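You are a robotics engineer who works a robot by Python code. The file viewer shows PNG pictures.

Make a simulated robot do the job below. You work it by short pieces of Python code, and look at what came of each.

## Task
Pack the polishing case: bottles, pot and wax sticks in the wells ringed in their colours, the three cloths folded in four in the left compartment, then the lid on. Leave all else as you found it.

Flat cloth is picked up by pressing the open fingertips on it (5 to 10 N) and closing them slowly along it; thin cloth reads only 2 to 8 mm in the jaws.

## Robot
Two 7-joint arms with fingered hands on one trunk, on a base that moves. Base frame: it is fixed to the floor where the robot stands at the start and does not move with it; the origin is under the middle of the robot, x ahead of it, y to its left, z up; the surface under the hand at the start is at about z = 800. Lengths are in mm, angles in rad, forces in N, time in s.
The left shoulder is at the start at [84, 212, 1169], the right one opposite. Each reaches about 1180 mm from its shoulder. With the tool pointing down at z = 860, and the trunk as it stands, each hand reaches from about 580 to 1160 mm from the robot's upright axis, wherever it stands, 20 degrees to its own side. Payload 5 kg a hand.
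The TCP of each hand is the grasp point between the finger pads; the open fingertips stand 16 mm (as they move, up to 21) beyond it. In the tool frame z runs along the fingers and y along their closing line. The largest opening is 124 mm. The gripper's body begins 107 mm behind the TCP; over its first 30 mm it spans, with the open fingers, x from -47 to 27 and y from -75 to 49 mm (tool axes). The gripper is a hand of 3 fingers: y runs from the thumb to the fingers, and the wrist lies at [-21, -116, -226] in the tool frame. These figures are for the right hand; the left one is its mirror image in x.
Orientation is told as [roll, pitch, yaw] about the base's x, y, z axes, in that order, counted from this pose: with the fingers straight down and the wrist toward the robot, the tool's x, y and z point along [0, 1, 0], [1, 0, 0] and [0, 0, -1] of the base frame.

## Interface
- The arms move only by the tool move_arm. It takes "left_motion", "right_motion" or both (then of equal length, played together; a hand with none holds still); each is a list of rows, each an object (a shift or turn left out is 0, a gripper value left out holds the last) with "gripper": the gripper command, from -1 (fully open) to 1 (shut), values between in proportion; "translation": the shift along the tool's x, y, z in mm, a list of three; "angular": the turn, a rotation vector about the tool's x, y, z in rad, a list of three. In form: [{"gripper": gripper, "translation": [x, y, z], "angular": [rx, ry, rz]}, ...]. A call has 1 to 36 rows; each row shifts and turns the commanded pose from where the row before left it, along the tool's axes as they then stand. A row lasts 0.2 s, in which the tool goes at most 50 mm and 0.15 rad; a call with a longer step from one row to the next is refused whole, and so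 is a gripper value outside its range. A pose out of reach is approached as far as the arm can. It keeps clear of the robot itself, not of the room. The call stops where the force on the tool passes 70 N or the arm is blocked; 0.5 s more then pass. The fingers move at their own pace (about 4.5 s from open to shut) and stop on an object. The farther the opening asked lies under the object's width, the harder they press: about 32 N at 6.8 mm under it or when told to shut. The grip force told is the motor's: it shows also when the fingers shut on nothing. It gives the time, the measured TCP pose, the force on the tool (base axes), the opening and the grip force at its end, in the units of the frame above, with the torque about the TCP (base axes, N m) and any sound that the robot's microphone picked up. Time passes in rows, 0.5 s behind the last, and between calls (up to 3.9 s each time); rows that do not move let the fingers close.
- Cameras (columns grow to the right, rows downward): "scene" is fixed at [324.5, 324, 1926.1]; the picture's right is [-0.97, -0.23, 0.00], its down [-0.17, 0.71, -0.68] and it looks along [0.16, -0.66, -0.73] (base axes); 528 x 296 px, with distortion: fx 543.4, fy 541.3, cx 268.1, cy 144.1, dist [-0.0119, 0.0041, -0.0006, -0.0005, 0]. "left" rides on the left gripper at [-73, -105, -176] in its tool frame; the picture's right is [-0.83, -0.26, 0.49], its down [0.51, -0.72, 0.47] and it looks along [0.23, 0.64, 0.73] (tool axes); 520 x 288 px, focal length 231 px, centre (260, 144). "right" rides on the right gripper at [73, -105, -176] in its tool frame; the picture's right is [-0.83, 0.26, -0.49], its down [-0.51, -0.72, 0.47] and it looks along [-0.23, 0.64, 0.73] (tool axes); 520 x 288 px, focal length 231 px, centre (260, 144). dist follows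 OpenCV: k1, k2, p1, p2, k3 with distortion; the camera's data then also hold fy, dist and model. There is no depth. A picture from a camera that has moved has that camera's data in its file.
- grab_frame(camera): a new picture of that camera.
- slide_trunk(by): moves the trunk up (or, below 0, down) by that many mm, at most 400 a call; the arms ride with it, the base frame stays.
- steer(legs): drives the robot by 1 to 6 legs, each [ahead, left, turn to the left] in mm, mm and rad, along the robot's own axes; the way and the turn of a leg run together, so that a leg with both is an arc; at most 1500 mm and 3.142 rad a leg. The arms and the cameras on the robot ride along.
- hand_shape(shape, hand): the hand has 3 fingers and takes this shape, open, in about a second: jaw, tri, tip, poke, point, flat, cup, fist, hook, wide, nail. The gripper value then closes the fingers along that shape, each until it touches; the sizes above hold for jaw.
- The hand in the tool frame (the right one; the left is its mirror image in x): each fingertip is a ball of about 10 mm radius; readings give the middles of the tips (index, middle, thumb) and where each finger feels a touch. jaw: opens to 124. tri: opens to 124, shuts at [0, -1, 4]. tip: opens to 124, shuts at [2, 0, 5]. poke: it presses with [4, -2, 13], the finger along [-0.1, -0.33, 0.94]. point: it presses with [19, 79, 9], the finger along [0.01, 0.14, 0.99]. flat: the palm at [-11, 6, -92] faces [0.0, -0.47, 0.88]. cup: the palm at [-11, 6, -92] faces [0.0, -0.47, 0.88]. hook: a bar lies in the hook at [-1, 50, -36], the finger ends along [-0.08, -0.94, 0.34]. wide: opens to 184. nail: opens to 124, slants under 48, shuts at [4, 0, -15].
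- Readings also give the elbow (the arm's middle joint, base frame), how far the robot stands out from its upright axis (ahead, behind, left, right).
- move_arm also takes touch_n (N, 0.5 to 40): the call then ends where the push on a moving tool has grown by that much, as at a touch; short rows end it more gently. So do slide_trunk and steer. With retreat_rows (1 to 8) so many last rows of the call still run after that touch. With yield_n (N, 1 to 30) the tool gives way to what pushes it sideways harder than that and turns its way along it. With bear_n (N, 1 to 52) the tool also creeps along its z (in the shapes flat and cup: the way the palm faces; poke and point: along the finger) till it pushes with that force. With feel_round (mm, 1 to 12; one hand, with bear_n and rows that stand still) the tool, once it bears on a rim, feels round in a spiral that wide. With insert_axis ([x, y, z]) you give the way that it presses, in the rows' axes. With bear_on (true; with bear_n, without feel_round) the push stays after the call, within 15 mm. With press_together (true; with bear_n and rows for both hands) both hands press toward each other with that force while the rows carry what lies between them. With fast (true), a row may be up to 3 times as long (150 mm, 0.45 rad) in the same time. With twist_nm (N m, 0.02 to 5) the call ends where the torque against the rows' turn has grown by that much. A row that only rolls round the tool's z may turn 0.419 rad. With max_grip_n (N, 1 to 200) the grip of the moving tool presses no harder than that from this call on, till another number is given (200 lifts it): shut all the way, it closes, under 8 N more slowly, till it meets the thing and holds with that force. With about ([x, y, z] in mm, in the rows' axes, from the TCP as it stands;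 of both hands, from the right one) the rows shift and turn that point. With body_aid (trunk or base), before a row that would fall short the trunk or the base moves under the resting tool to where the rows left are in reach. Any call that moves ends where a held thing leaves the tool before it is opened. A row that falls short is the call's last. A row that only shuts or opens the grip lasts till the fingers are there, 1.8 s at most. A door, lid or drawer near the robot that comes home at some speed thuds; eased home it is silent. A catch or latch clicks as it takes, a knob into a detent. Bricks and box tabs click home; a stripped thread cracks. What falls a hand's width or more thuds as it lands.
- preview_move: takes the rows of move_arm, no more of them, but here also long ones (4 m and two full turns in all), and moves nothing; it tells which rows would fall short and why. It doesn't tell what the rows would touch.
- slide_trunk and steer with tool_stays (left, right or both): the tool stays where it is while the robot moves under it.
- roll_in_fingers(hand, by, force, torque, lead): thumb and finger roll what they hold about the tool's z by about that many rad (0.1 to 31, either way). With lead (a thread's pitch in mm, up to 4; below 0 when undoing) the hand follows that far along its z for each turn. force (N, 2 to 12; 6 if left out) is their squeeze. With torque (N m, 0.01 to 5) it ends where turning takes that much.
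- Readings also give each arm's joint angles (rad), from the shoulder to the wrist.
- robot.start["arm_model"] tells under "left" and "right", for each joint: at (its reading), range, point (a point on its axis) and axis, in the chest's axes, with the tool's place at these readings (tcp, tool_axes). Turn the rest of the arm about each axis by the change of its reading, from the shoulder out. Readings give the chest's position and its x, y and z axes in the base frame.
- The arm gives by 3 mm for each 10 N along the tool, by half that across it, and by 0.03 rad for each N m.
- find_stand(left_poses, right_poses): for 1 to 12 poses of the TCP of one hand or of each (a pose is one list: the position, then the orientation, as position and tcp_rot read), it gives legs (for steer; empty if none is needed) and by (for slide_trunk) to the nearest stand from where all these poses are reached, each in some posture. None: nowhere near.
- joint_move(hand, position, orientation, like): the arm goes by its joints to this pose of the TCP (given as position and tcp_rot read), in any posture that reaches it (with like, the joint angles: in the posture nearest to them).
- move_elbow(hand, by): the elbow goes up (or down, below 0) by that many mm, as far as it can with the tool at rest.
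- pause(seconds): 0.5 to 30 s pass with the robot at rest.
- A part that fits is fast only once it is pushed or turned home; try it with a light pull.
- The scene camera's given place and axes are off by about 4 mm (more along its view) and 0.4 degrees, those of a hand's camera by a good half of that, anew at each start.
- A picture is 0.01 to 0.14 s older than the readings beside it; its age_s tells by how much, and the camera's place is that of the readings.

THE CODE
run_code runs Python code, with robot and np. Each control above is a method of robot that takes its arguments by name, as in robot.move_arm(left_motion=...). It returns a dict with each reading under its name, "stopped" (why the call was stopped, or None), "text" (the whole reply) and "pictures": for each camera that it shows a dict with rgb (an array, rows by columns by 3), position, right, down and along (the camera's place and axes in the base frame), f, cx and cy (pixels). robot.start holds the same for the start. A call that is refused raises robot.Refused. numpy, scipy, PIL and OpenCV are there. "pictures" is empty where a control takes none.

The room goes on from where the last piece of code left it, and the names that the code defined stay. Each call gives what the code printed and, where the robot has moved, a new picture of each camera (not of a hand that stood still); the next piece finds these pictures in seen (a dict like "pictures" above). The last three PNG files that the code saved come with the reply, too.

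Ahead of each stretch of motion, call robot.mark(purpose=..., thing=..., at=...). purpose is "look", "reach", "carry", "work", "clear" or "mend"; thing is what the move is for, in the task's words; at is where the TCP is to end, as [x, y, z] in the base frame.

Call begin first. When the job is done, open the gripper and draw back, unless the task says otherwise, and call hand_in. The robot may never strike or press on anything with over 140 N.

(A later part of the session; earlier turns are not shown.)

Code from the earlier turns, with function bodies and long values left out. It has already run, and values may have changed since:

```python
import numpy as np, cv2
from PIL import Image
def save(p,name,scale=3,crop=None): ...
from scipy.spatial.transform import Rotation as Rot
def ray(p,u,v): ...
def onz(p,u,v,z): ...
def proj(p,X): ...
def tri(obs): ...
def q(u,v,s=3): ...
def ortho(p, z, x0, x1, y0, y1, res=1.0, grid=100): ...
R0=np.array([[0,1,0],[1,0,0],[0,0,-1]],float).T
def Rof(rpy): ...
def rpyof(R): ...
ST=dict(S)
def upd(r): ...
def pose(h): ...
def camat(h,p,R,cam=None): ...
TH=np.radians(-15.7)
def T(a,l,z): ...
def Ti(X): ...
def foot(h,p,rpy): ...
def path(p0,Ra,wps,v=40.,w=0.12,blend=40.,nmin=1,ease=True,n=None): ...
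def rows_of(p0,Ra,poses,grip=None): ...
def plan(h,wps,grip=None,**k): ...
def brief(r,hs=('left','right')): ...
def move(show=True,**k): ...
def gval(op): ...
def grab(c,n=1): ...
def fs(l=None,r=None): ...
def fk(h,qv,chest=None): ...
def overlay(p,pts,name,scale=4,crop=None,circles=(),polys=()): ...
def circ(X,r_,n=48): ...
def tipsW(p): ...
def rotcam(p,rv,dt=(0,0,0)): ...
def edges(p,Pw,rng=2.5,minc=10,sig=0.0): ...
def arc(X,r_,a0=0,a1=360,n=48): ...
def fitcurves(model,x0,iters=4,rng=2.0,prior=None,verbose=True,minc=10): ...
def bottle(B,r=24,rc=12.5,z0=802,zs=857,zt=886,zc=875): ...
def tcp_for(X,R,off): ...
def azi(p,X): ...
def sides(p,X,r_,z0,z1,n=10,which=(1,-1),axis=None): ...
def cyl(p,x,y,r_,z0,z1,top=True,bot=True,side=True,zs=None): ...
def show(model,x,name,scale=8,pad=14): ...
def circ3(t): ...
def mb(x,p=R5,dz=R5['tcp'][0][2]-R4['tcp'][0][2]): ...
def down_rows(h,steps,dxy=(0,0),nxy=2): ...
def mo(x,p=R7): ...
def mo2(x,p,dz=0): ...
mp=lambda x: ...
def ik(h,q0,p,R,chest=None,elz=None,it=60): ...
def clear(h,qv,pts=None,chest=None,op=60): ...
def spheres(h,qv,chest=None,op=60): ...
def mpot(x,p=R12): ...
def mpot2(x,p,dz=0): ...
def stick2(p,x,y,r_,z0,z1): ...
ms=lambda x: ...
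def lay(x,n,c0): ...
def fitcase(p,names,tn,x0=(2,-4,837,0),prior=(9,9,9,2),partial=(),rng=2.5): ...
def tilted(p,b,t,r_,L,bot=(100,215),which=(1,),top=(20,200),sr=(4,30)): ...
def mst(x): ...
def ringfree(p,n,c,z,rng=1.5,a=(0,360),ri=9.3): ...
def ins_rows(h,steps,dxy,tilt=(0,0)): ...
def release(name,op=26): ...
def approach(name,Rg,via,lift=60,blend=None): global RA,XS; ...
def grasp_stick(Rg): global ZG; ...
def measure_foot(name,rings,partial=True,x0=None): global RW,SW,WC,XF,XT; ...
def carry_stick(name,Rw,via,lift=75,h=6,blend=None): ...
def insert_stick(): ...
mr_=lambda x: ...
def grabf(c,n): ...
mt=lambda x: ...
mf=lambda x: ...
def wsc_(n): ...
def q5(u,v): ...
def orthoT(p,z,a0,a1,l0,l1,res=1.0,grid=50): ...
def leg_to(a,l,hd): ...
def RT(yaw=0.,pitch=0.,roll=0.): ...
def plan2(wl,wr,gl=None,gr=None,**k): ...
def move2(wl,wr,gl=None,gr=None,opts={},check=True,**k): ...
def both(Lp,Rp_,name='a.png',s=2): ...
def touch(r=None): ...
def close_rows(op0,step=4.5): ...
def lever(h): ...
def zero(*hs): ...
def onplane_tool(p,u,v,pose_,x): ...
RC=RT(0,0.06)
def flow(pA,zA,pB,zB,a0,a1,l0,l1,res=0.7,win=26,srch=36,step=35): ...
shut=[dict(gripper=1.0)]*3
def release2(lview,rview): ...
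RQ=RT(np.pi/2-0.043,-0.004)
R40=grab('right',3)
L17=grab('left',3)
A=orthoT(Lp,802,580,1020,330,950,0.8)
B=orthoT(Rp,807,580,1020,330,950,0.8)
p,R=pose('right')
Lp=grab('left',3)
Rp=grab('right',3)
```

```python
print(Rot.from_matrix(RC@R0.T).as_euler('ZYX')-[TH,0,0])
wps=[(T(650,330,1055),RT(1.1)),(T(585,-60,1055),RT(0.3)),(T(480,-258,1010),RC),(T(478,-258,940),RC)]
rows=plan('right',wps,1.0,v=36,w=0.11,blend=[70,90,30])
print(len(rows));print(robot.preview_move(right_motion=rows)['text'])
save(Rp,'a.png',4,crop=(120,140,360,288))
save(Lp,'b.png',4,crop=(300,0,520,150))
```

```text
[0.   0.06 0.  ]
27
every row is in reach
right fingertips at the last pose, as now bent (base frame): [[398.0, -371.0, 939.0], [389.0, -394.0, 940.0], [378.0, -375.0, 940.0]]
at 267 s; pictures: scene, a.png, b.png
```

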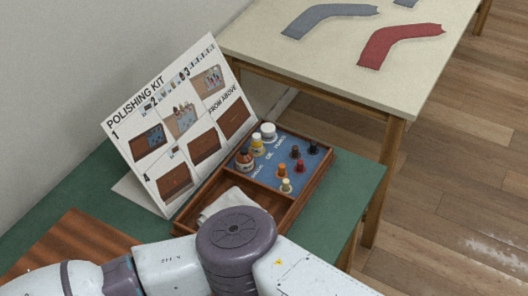

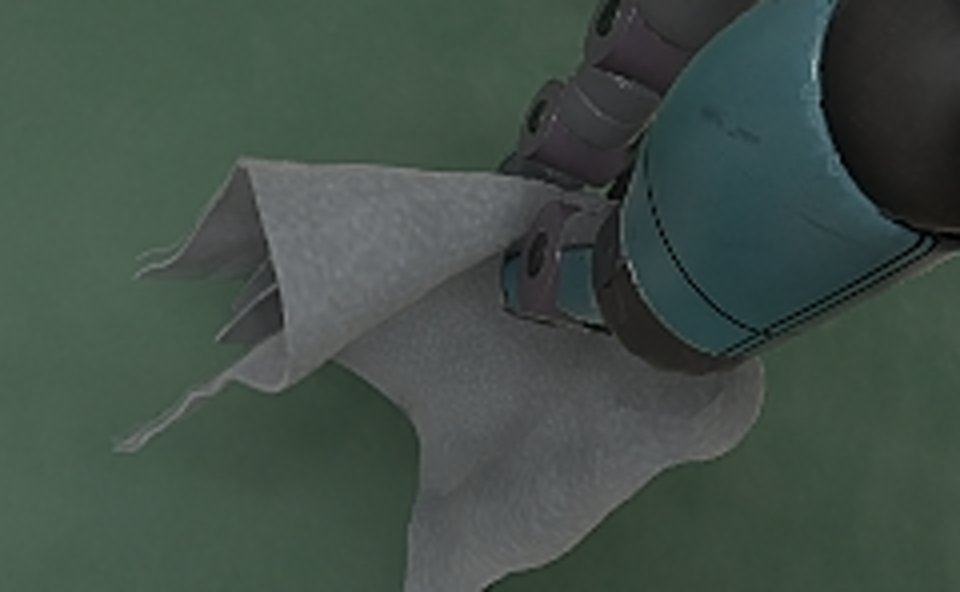

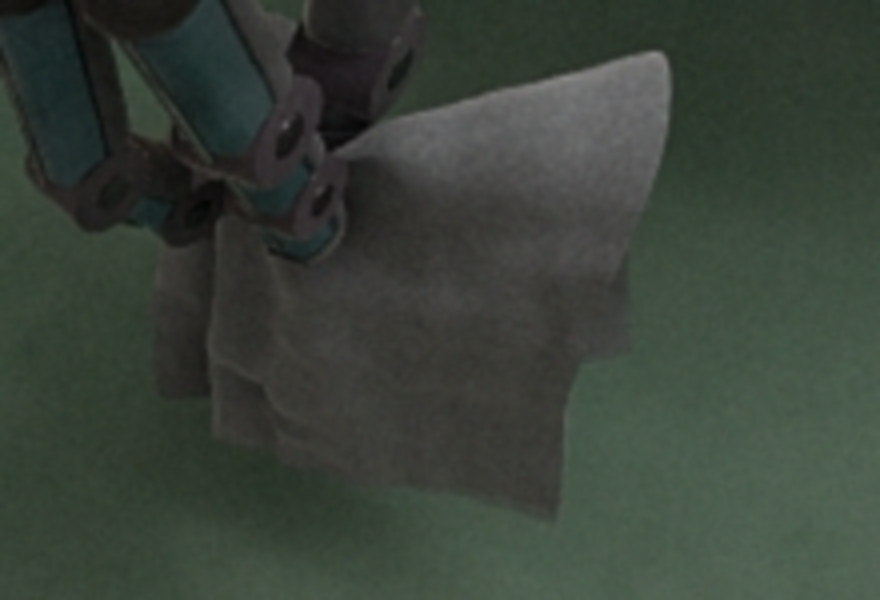

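```python
robot.mark(purpose='carry',thing='grey cloth',at=[float(x) for x in T(724,-255,851)])
r=move(right_motion=rows)
Rp=grab('right',3);S=grab('scene',3)
save(Rp,'a.png',2);save(S,'b.png',4,crop=(140,100,400,296))
```

```text
t 273.1 stopped: None
  right [392.1, -379.4, 943.8] T [ 480.14 -259.14  943.8 ] [-0.009, 0.054, -0.272] F [0.3, 0.2, 0.1] M [-0.04, 0.07, -0.01] open 0.0 grip 32.3 elbow [-90.2, -280.2, 1388.9]
at 274 s; pictures: scene, right, a.png, b.png
```

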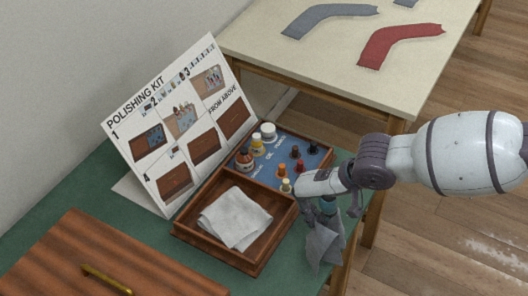

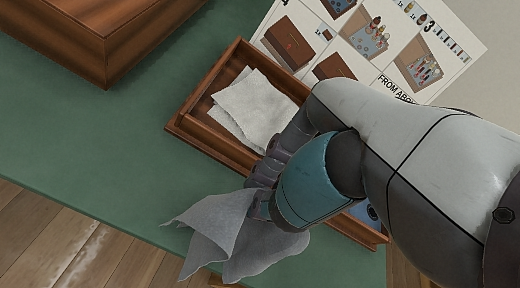

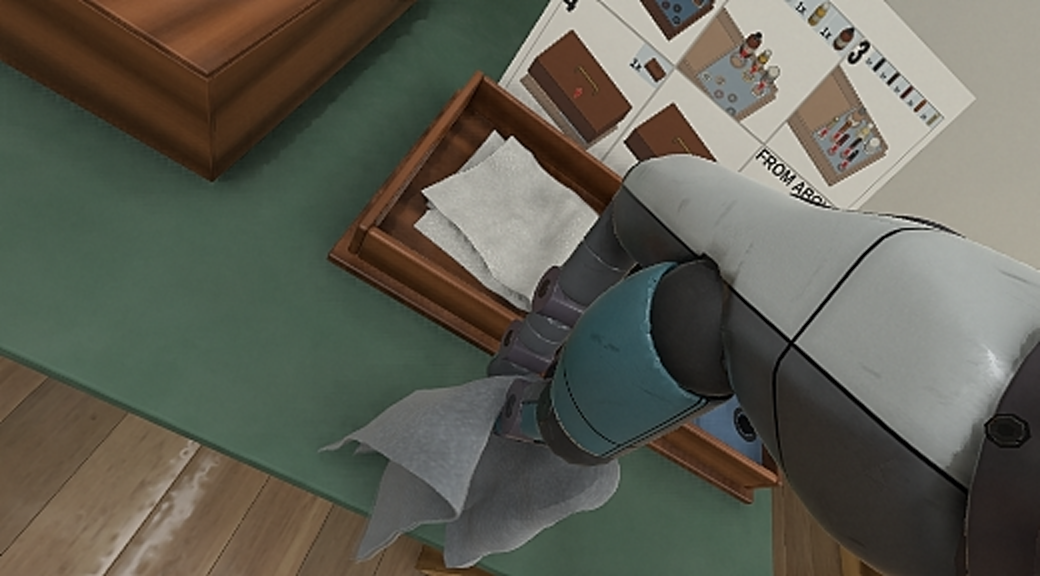

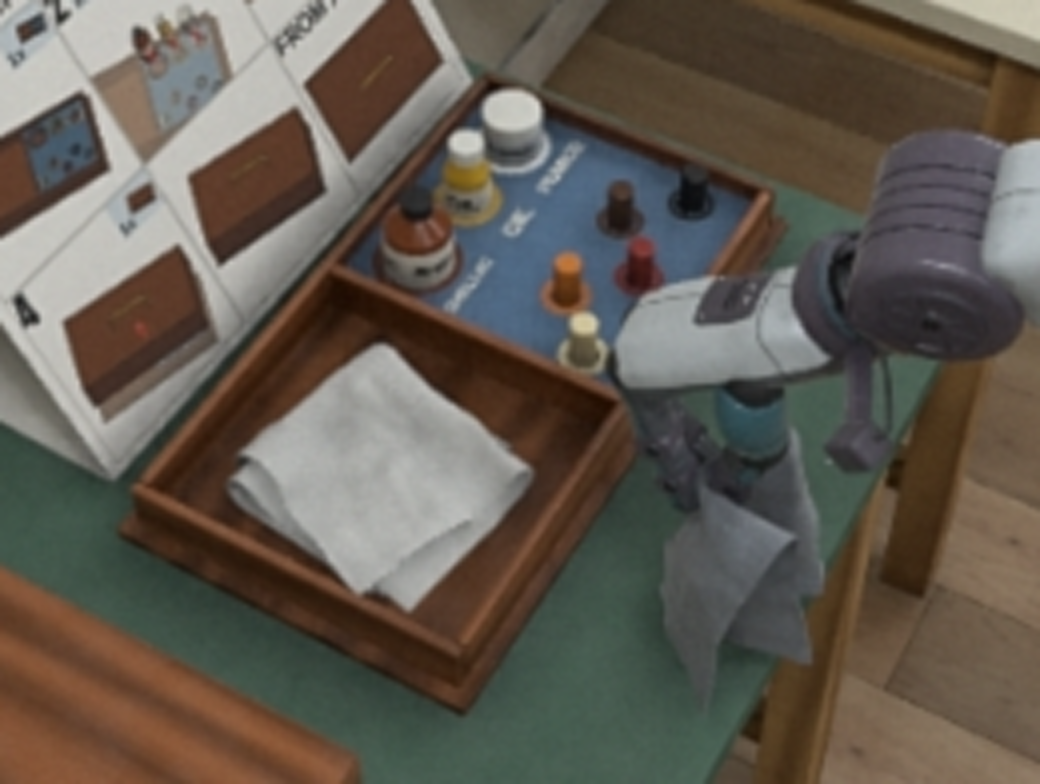

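```python
S=grab('scene',8);Rp=grab('right',6)
save(S,'a.png',9,crop=(285,185,375,285));save(Rp,'b.png',5,crop=(140,160,340,288))
```

```text
at 274 s; pictures: a.png, b.png
```

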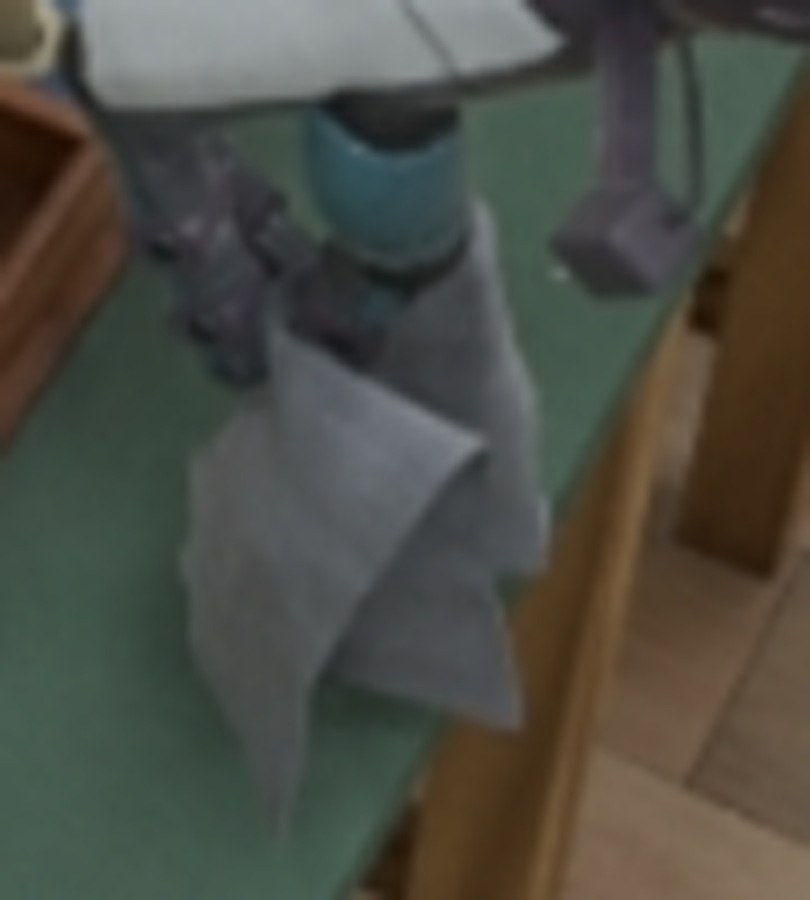

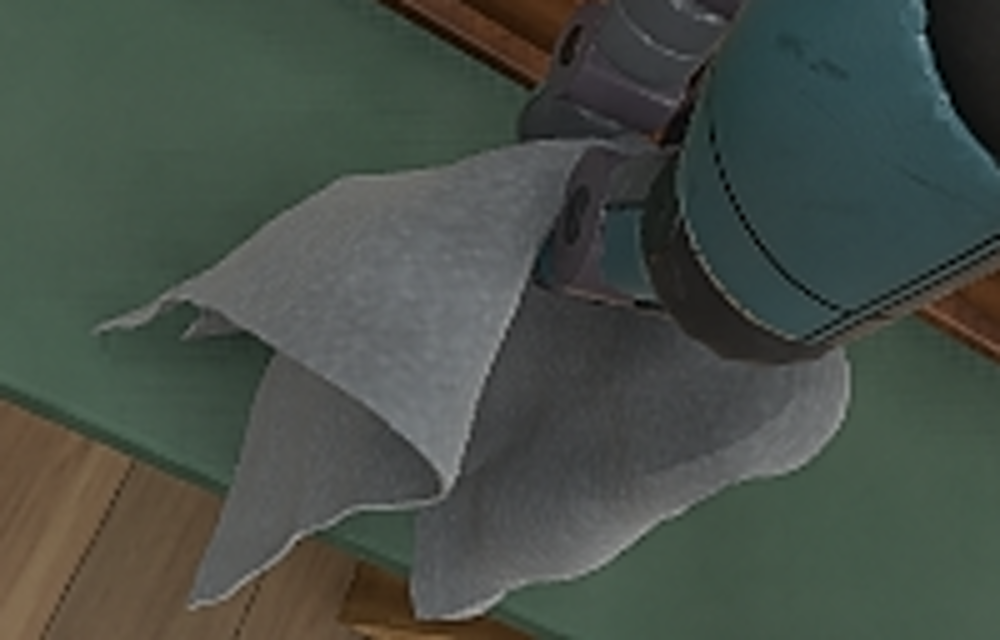

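```python
wps=[(T(600,-257,910),RC),(T(695,-256,872),RC),(T(727,-255,850),RT(0,0.07))]
rows=plan('right',wps,1.0,v=16,w=0.1,blend=[40,20])
pv=robot.preview_move(right_motion=rows)['text'];print(len(rows),pv)
if 'every row' in pv:
    r=move(right_motion=rows)
    Rp=grab('right',3);S=grab('scene',4)
    save(Rp,'a.png',2);save(S,'b.png',5,crop=(150,130,350,296))
```

```text
19 every row is in reach
right fingertips at the last pose, as now bent (base frame): [[636.0, -433.0, 844.0], [628.0, -457.0, 845.0], [616.0, -438.0, 845.0]]
t 277.9 stopped: None
  right [630.0, -442.0, 848.8] T [ 726.1  -255.03  848.8 ] [0.003, 0.075, -0.273] F [-0.3, 0.1, 0.2] M [-0.01, 0.0, 0.0] open 0.0 grip 31.9 elbow [161.9, -288.0, 1280.1]
at 278 s; pictures: scene, right, a.png, b.png
```

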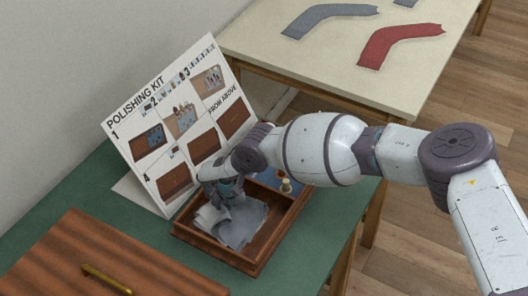

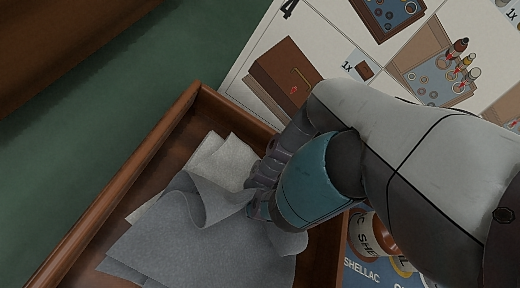

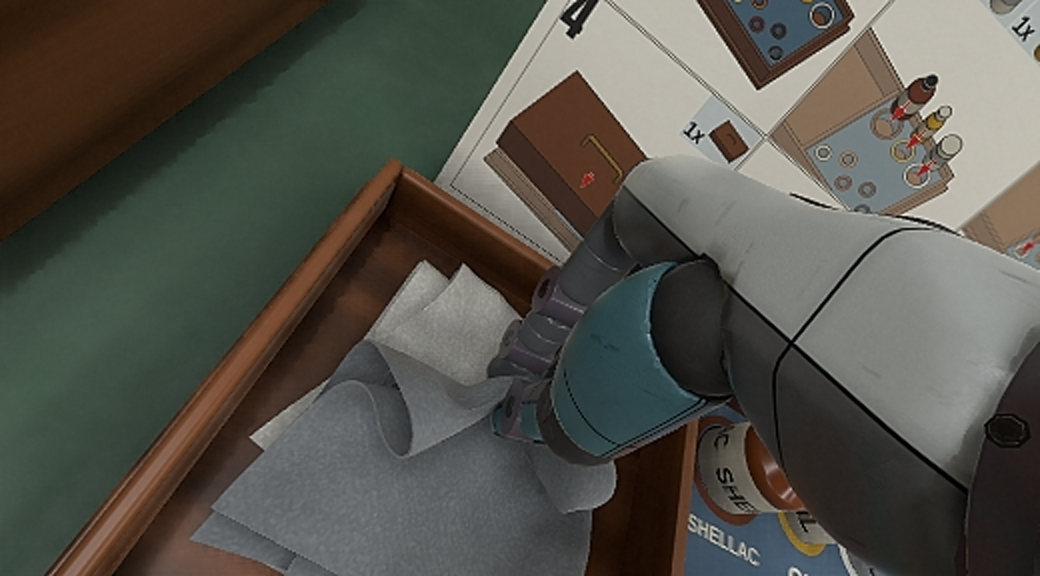

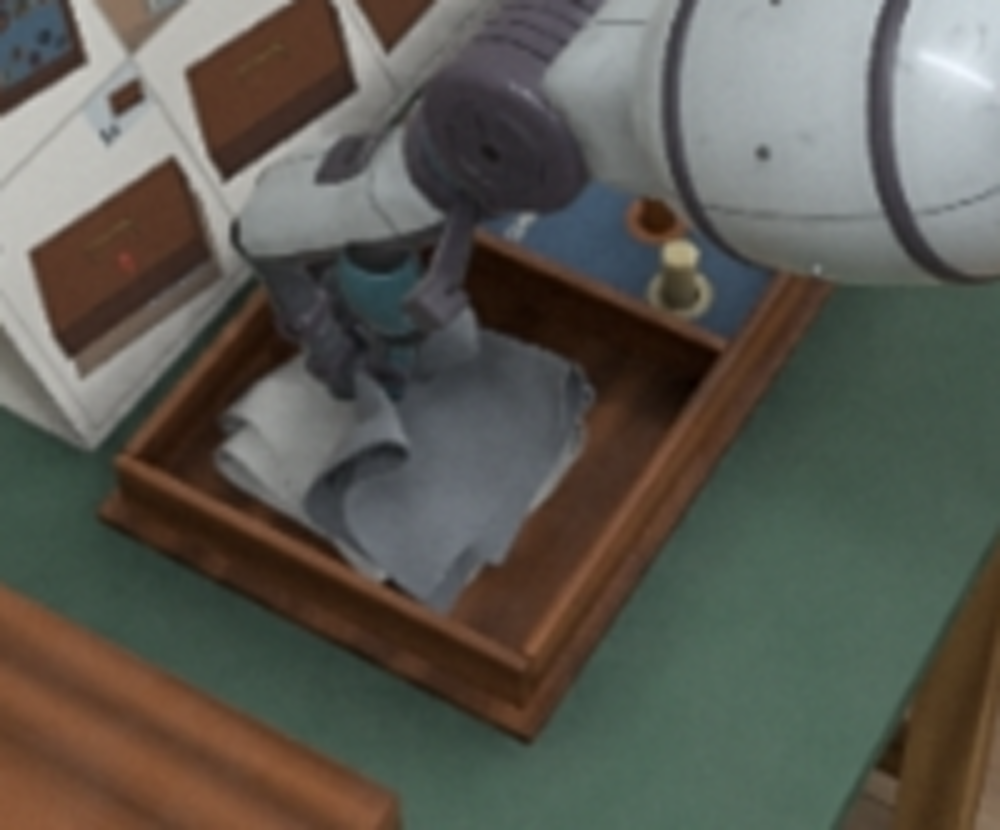

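```python
p,R=pose('right')
robot.mark(purpose='clear',thing='grey cloth',at=[float(x) for x in T(640,-200,1000)])
rows=plan('right',[(T(734,-255,851),R)],[gval(14),gval(20),gval(24),gval(26)],n=4,ease=False)
r=move(right_motion=rows)
rows=plan('right',[(T(742,-256,868),R),(T(744,-256,895),R),(T(700,-250,960),RC),(T(640,-200,1000),RC)],gval(26),v=22,blend=[8,15,30])
print(len(rows),robot.preview_move(right_motion=rows)['text'])
r=move(right_motion=rows)
Rp=grab('right',3);S=grab('scene',4)
save(Rp,'a.png',2);save(S,'b.png',5,crop=(150,130,350,296))
```

```text
t 279.2 stopped: None
  right [638.0, -443.2, 851.2] T [ 734.13 -254.02  851.2 ] [0.003, 0.073, -0.273] F [0.1, 0.2, 0.2] M [-0.04, 0.02, -0.01] open 25.0 grip 0.0 elbow [169.1, -286.0, 1278.1]
12 every row is in reach
right fingertips at the last pose, as now bent (base frame): [[586.0, -363.0, 994.0], [579.0, -386.0, 994.0], [540.0, -359.0, 999.0]]
t 282.0 stopped: None
  right [561.6, -365.7, 1000.4] T [ 639.61 -200.09 1000.4 ] [-0.004, 0.059, -0.27] F [0.4, 0.1, 0.2] M [-0.01, 0.08, 0.0] open 27.1 grip 0.1 elbow [34.0, -305.8, 1351.8]
at 282 s; pictures: scene, right, a.png, b.png
```

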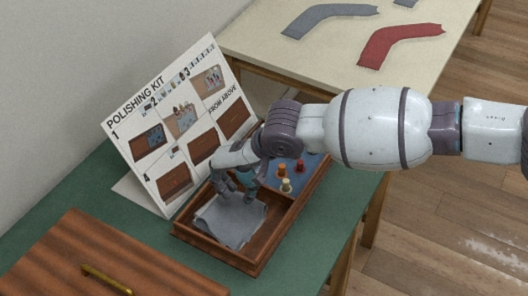

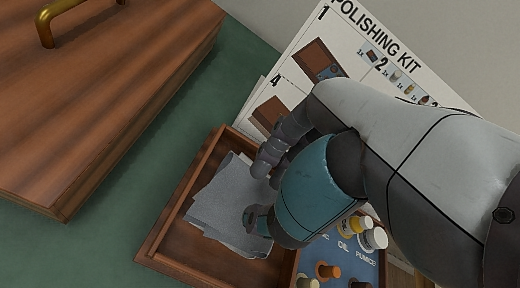

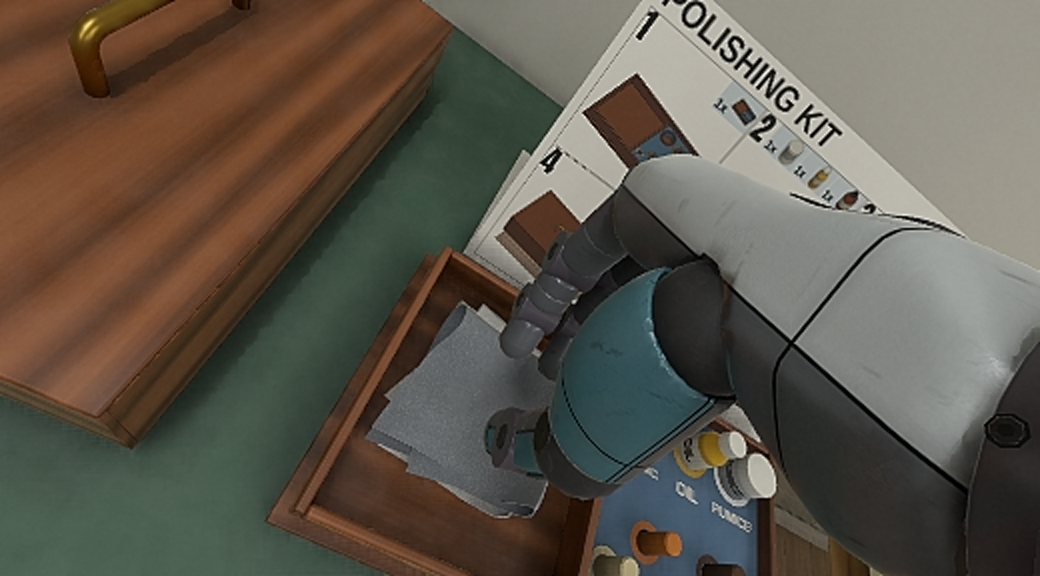

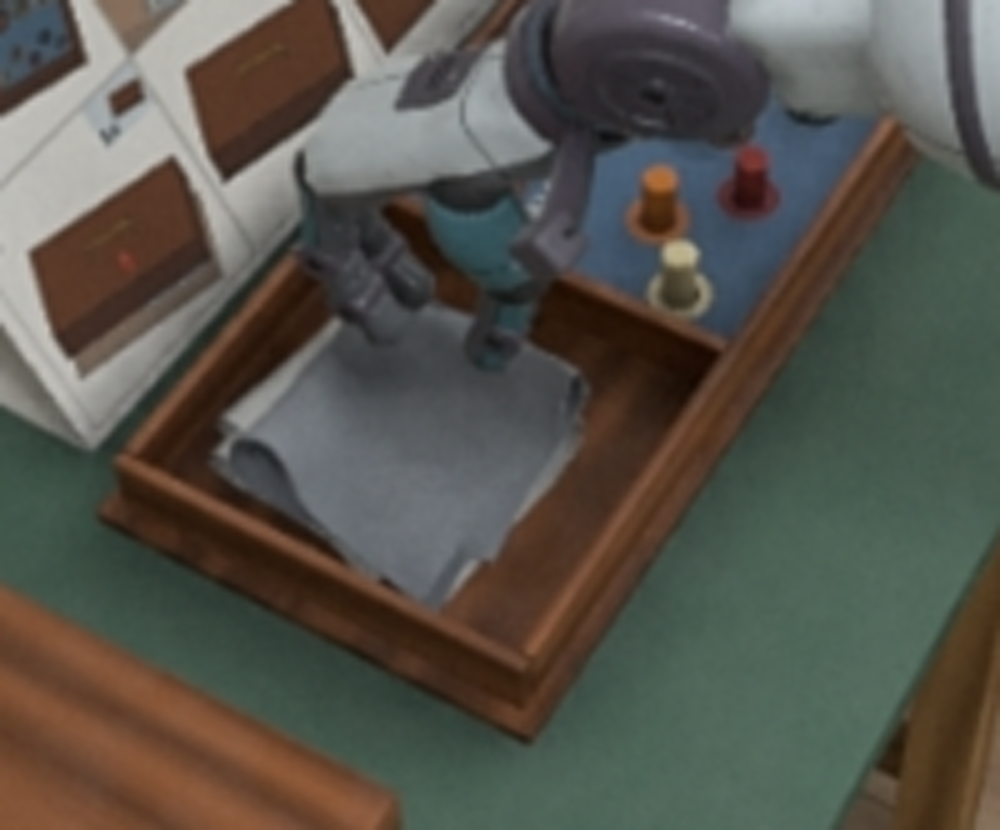

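```python
def camat(h,p,R):
    s=1 if h=='right' else -1
    base=grab_cache[h]
    p0,R0_=base['tcp']
    loc=R0_.T@(np.array(base['position'])-p0)
    c=dict(base)
    c['position']=p+R@loc
    for k in('right','down','along'): c[k]=R@(R0_.T@np.array(base[k]))
    return c
grab_cache={'left':grab('left'),'right':grab('right')}
box=np.array([T(845,680,806),T(990,680,806),T(990,905,806),T(845,905,806)])
def showview(h,p,R,pts):
    c=camat(h,p,R);im=c['rgb'].copy()
    uv=proj(c,pts)
    cv2.polylines(im,[np.round(uv).astype(np.int32)],True,(255,0,0),1)
    return im
ims=[]
for h,p,R in [('left',T(800,950,960),RT(0.1,0.1)),('left',T(820,930,960),RT(0.3,0.1)),('left',T(850,940,950),RT(0.2,0.0)),('right',T(740,560,1000),RT(0.3,0.1)),('right',T(760,600,980),RT(0.3,0.0)),('right',T(700,480,980),RT(0.5,0.0))]:
    ims.append(showview(h,p,R,box))
Image.fromarray(np.vstack([np.hstack([ims[i],ims[i+3]]) for i in range(3)])).save('a.png')
```

```text
at 282 s; pictures: a.png
```

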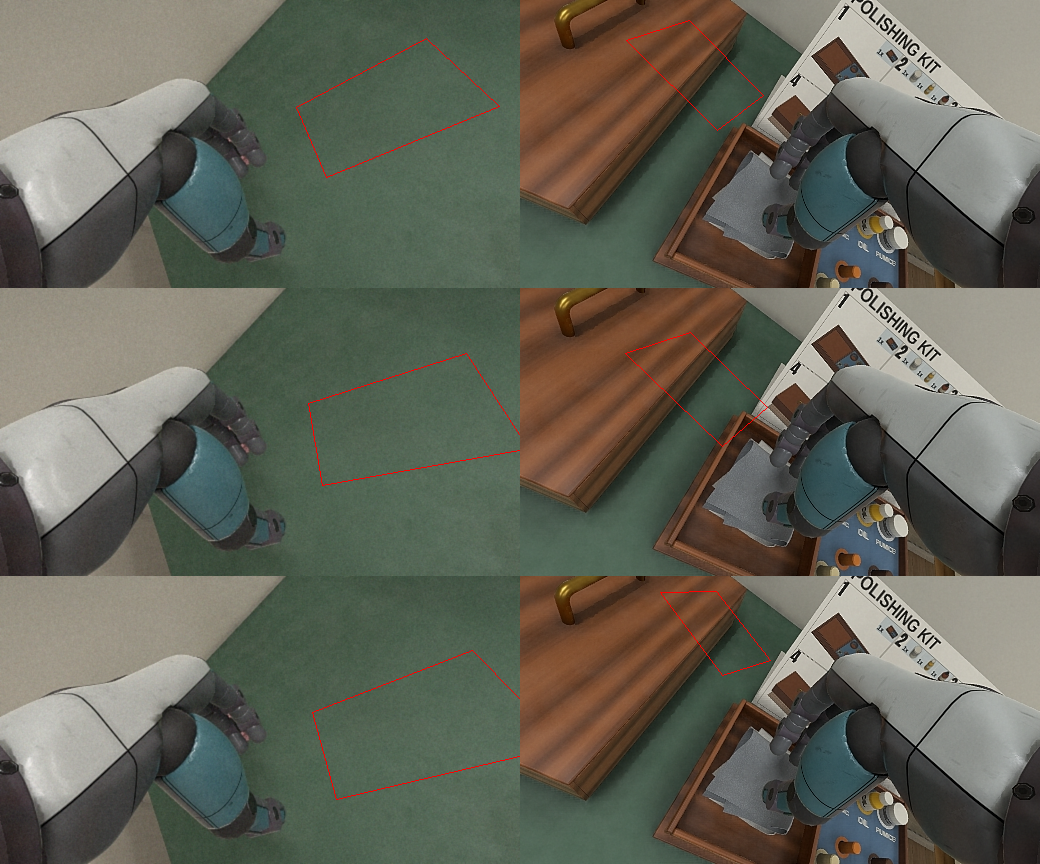

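```python
robot.mark(purpose='reach',thing='pink cloth',at=[float(x) for x in T(857,903,830)])
wl=[(T(820,915,945),RT(0.1,0.1))]
wr=[(T(670,120,1025),RT(0.2,0.06)),(T(760,590,975),RT(0.3,0.0))]
a,b=plan2(wl,wr,gval(58),gval(58),v=44,blend=120)
print(len(a),robot.preview_move(left_motion=a,right_motion=b)['text'])
ql,e=ik('left',ST['left_joint angles'],*wl[0]);print(e,Ti(fk('left',ql)[2][3]))
r=move2(wl,wr,gval(58),gval(58),v=44,blend=120)
Lp=grab('left',8);Rp=grab('right',8)
both(Lp,Rp,'a.png')
A=orthoT(Lp,810,790,1050,630,960,0.4);B=orthoT(Rp,815,790,1050,630,960,0.4)
Image.fromarray(np.vstack([A,B])).save('b.png')
```

```text
20 every row is in reach
left fingertips at the last pose, as now bent (base frame): [[1074.0, 644.0, 936.0], [1079.0, 668.0, 936.0], [998.0, 667.0, 945.0]]
right fingertips at the last pose, as now bent (base frame): [[918.0, 370.0, 973.0], [918.0, 346.0, 973.0], [871.0, 360.0, 975.0]]
0.06396667712354764 [ 308.48  987.42 1317.29]
t 286.6 stopped: None
  left [1037.3, 658.4, 945.2] T [820.44 914.53 945.2 ] [-0.002, 0.096, -0.178] F [0.4, 0.6, -0.5] M [-0.11, 0.02, -0.04] open 58.6 grip 0.1 elbow [563.2, 867.9, 1314.9]
  right [894.8, 359.6, 978.3] T [764.11 588.32 978.3 ] [0.007, 0.002, 0.021] F [0.2, -0.3, 0.4] M [0.03, 0.02, 0.03] open 56.3 grip 0.0 elbow [501.1, -2.9, 1263.0]
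at 287 s; pictures: scene, right, left, a.png, b.png
```

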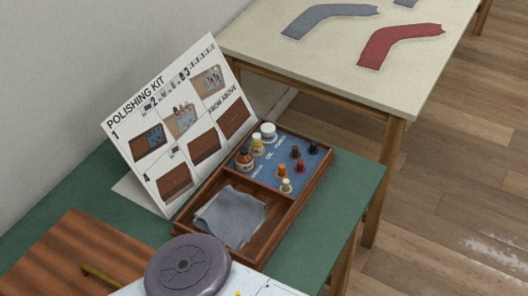

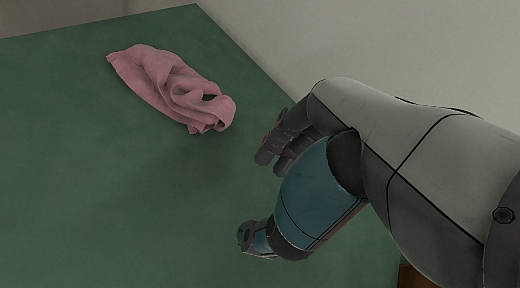

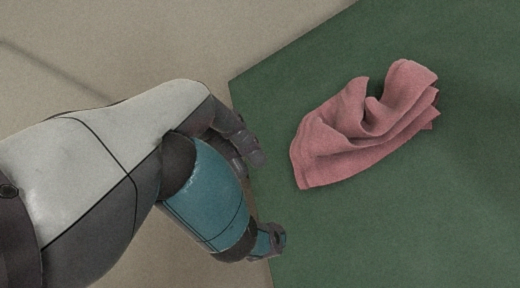

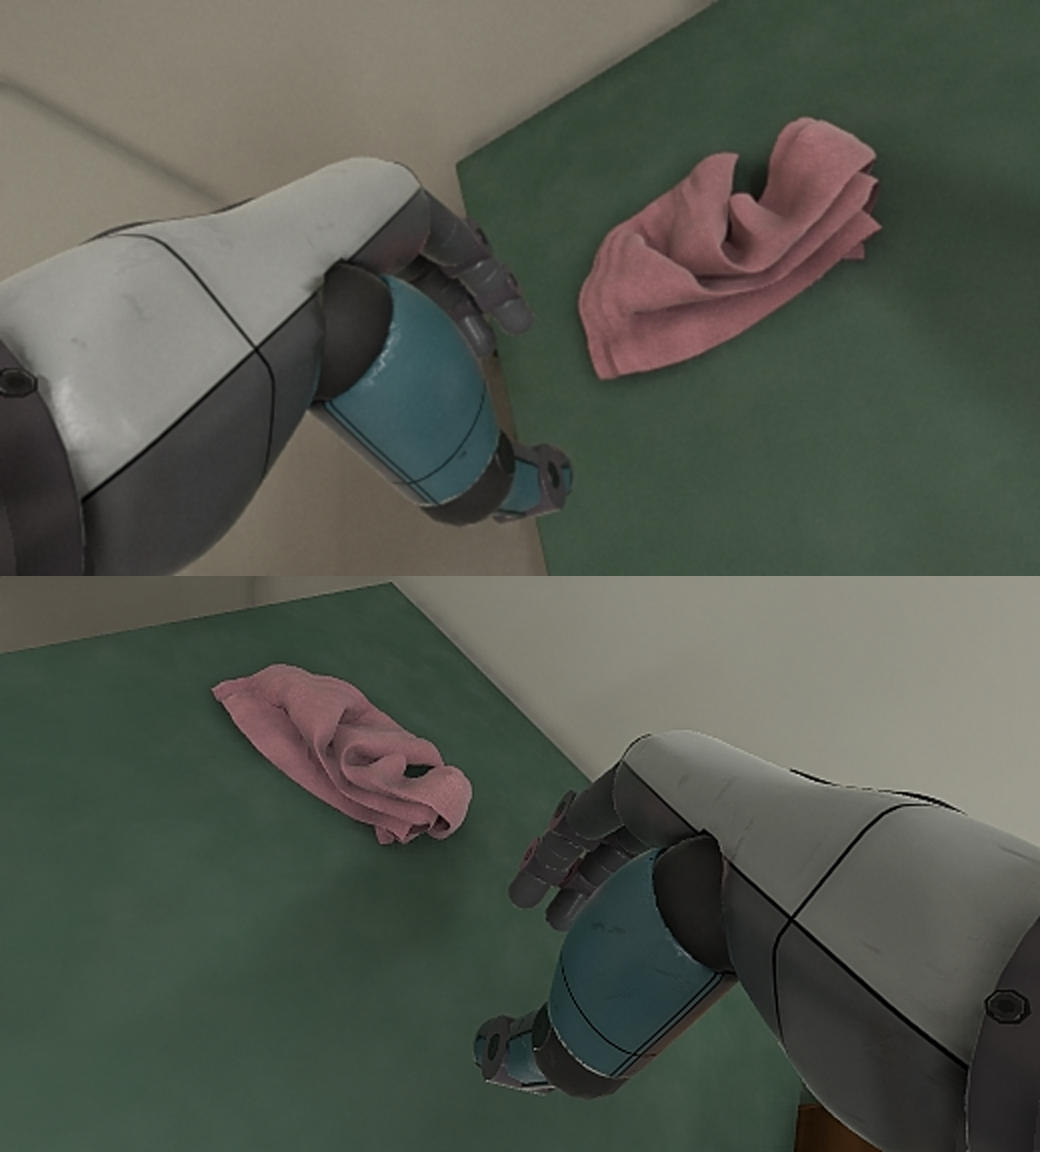

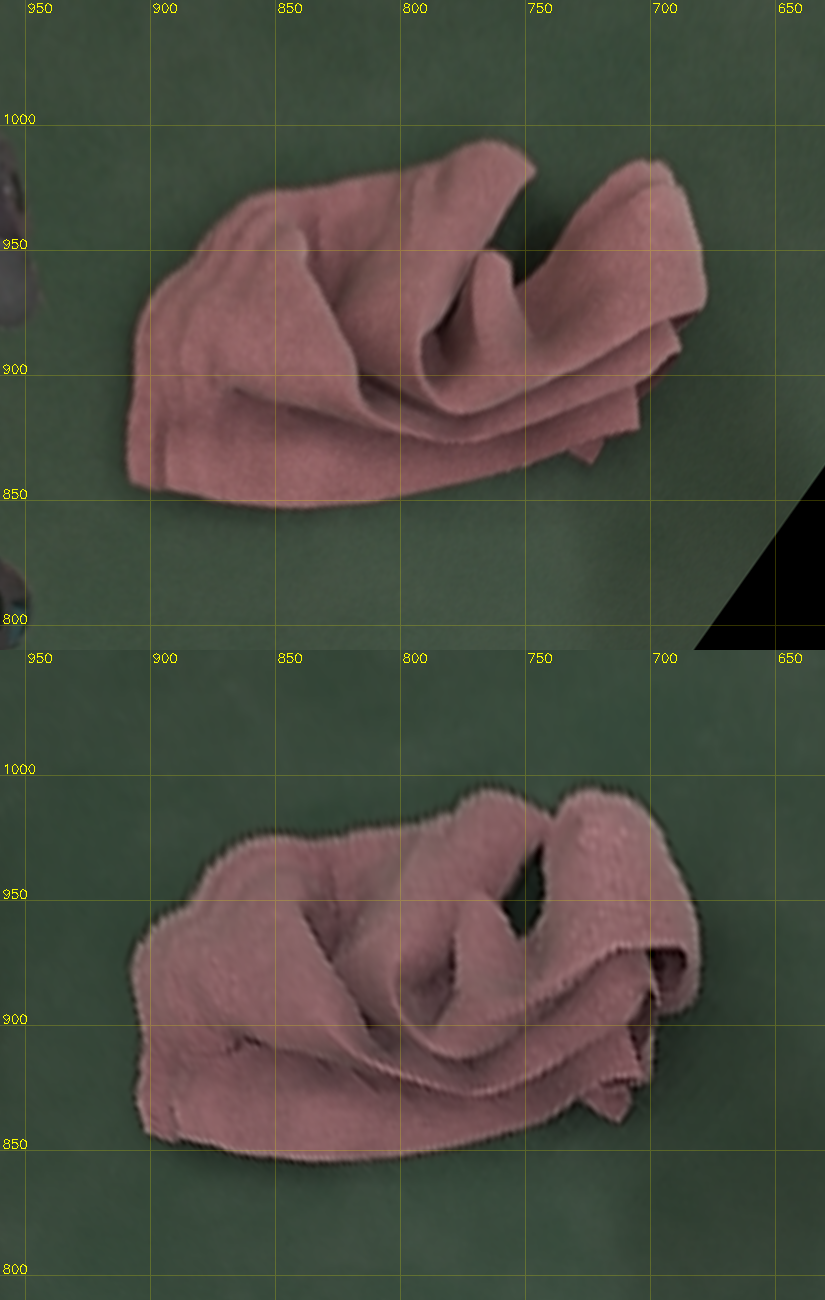

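```python
Lp=grab('left',16);Rp=grab('right',16)
PK=(Lp,Rp)
def enh(p,crop,s,name,gain=1.5):
    im=p['rgb'][crop[1]:crop[3],crop[0]:crop[2]].astype(float)
    im=cv2.resize(im,None,fx=s,fy=s,interpolation=cv2.INTER_LANCZOS4)
    bl=cv2.GaussianBlur(im,(0,0),s*1.2)
    im=im+0.8*(im-bl)
    Image.fromarray(np.clip((im-20)*gain,0,255).astype(np.uint8)).save(name)
enh(Lp,(280,50,450,200),7,'a.png');enh(Rp,(95,35,245,145),8,'b.png')
```

```text
at 287 s; pictures: a.png, b.png
```

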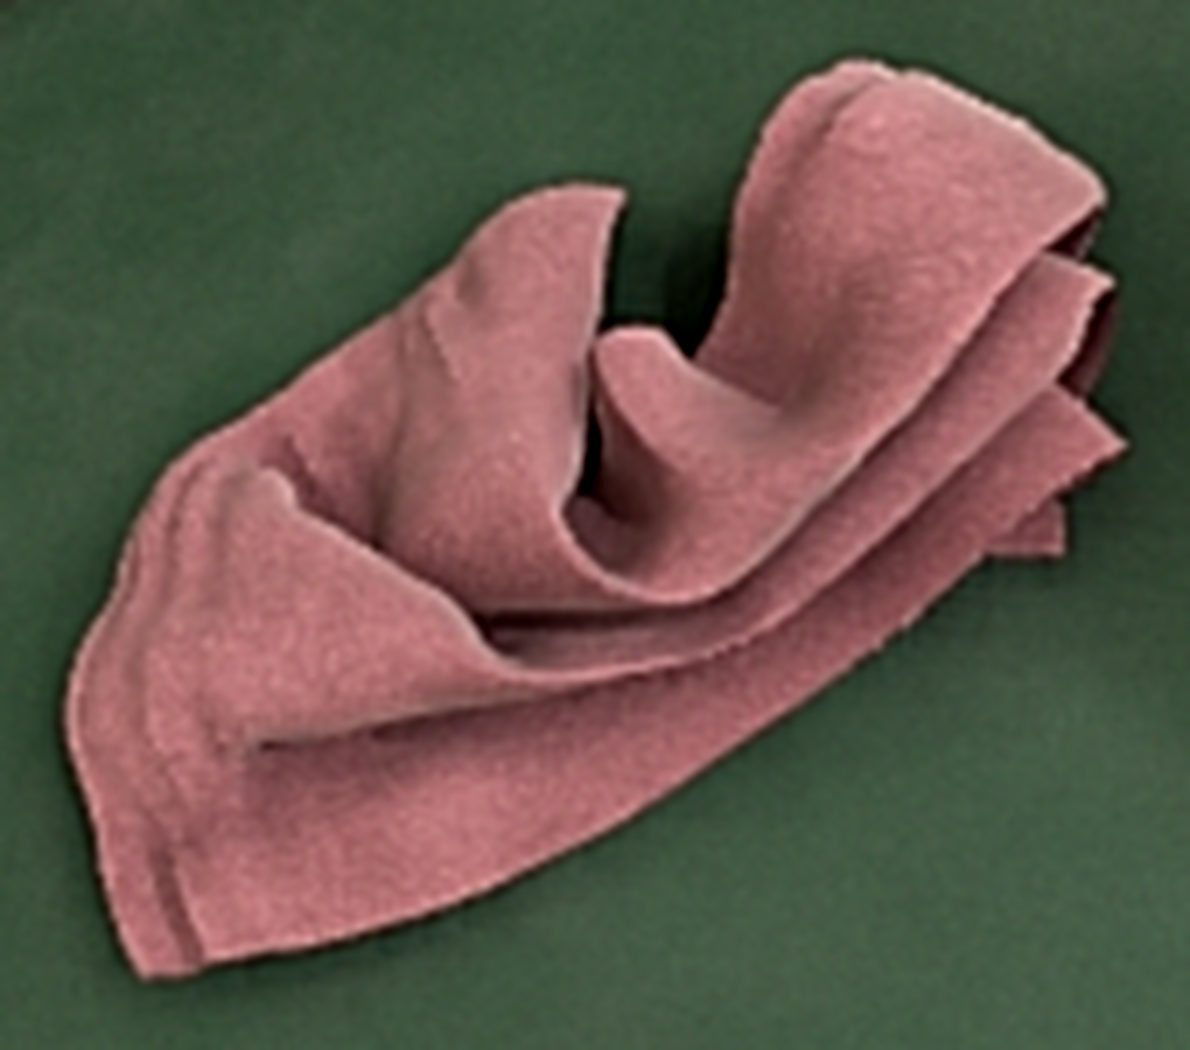

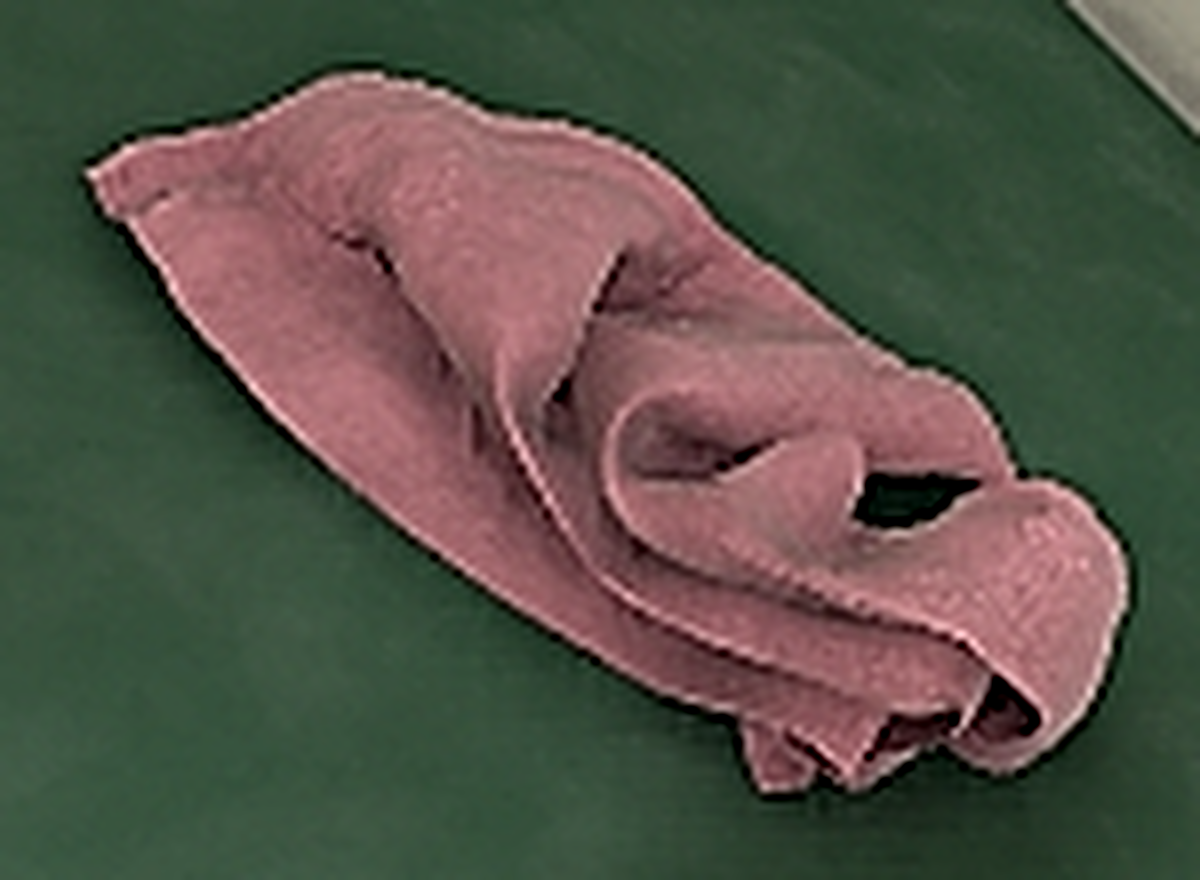

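```python
robot.mark(purpose='reach',thing='pink cloth',at=[float(x) for x in T(897,884,817)])
rows=plan('left',[(T(890,886,880),RT(0,0)),(T(897,884,848),RT(0,0))],gval(48),v=30,blend=25)
pv=robot.preview_move(left_motion=rows+[dict(translation=[0,0,35])])['text'];print(pv)
if 'every row' in pv:
    r=move(left_motion=rows);touch()
    Lp=grab('left',16);Rp=grab('right',4)
    enh(Lp,(240,60,500,260),5,'a.png');save(Rp,'b.png',2)
    Image.fromarray(orthoT(Lp,808,790,1050,630,960,0.35)).save('c.png')
```

```text
every row is in reach
left fingertips at the last pose, as now bent (base frame): [[1138.0, 590.0, 807.0], [1144.0, 614.0, 807.0], [1064.0, 619.0, 809.0]]
t 288.3 stopped: None
  left [1103.4, 608.7, 847.8] T [897.52 884.57 847.8 ] [-0.002, 0.005, -0.266] F [-0.2, 0.3, -0.3] M [-0.08, -0.06, 0.0] open 47.9 grip 0.0 elbow [605.0, 769.0, 1245.0]
   left_fingertips: [[-7.7, 33.2, 4.2], [15.6, 33.7, 4.9], [0.0, -34.6, 3.6]]
   right_fingertips: [[8.6, 39.2, 5.1], [-15.9, 39.3, 5.1], [-0.2, -39.8, 3.0]]
at 288 s; pictures: scene, left, a.png, b.png, c.png
```

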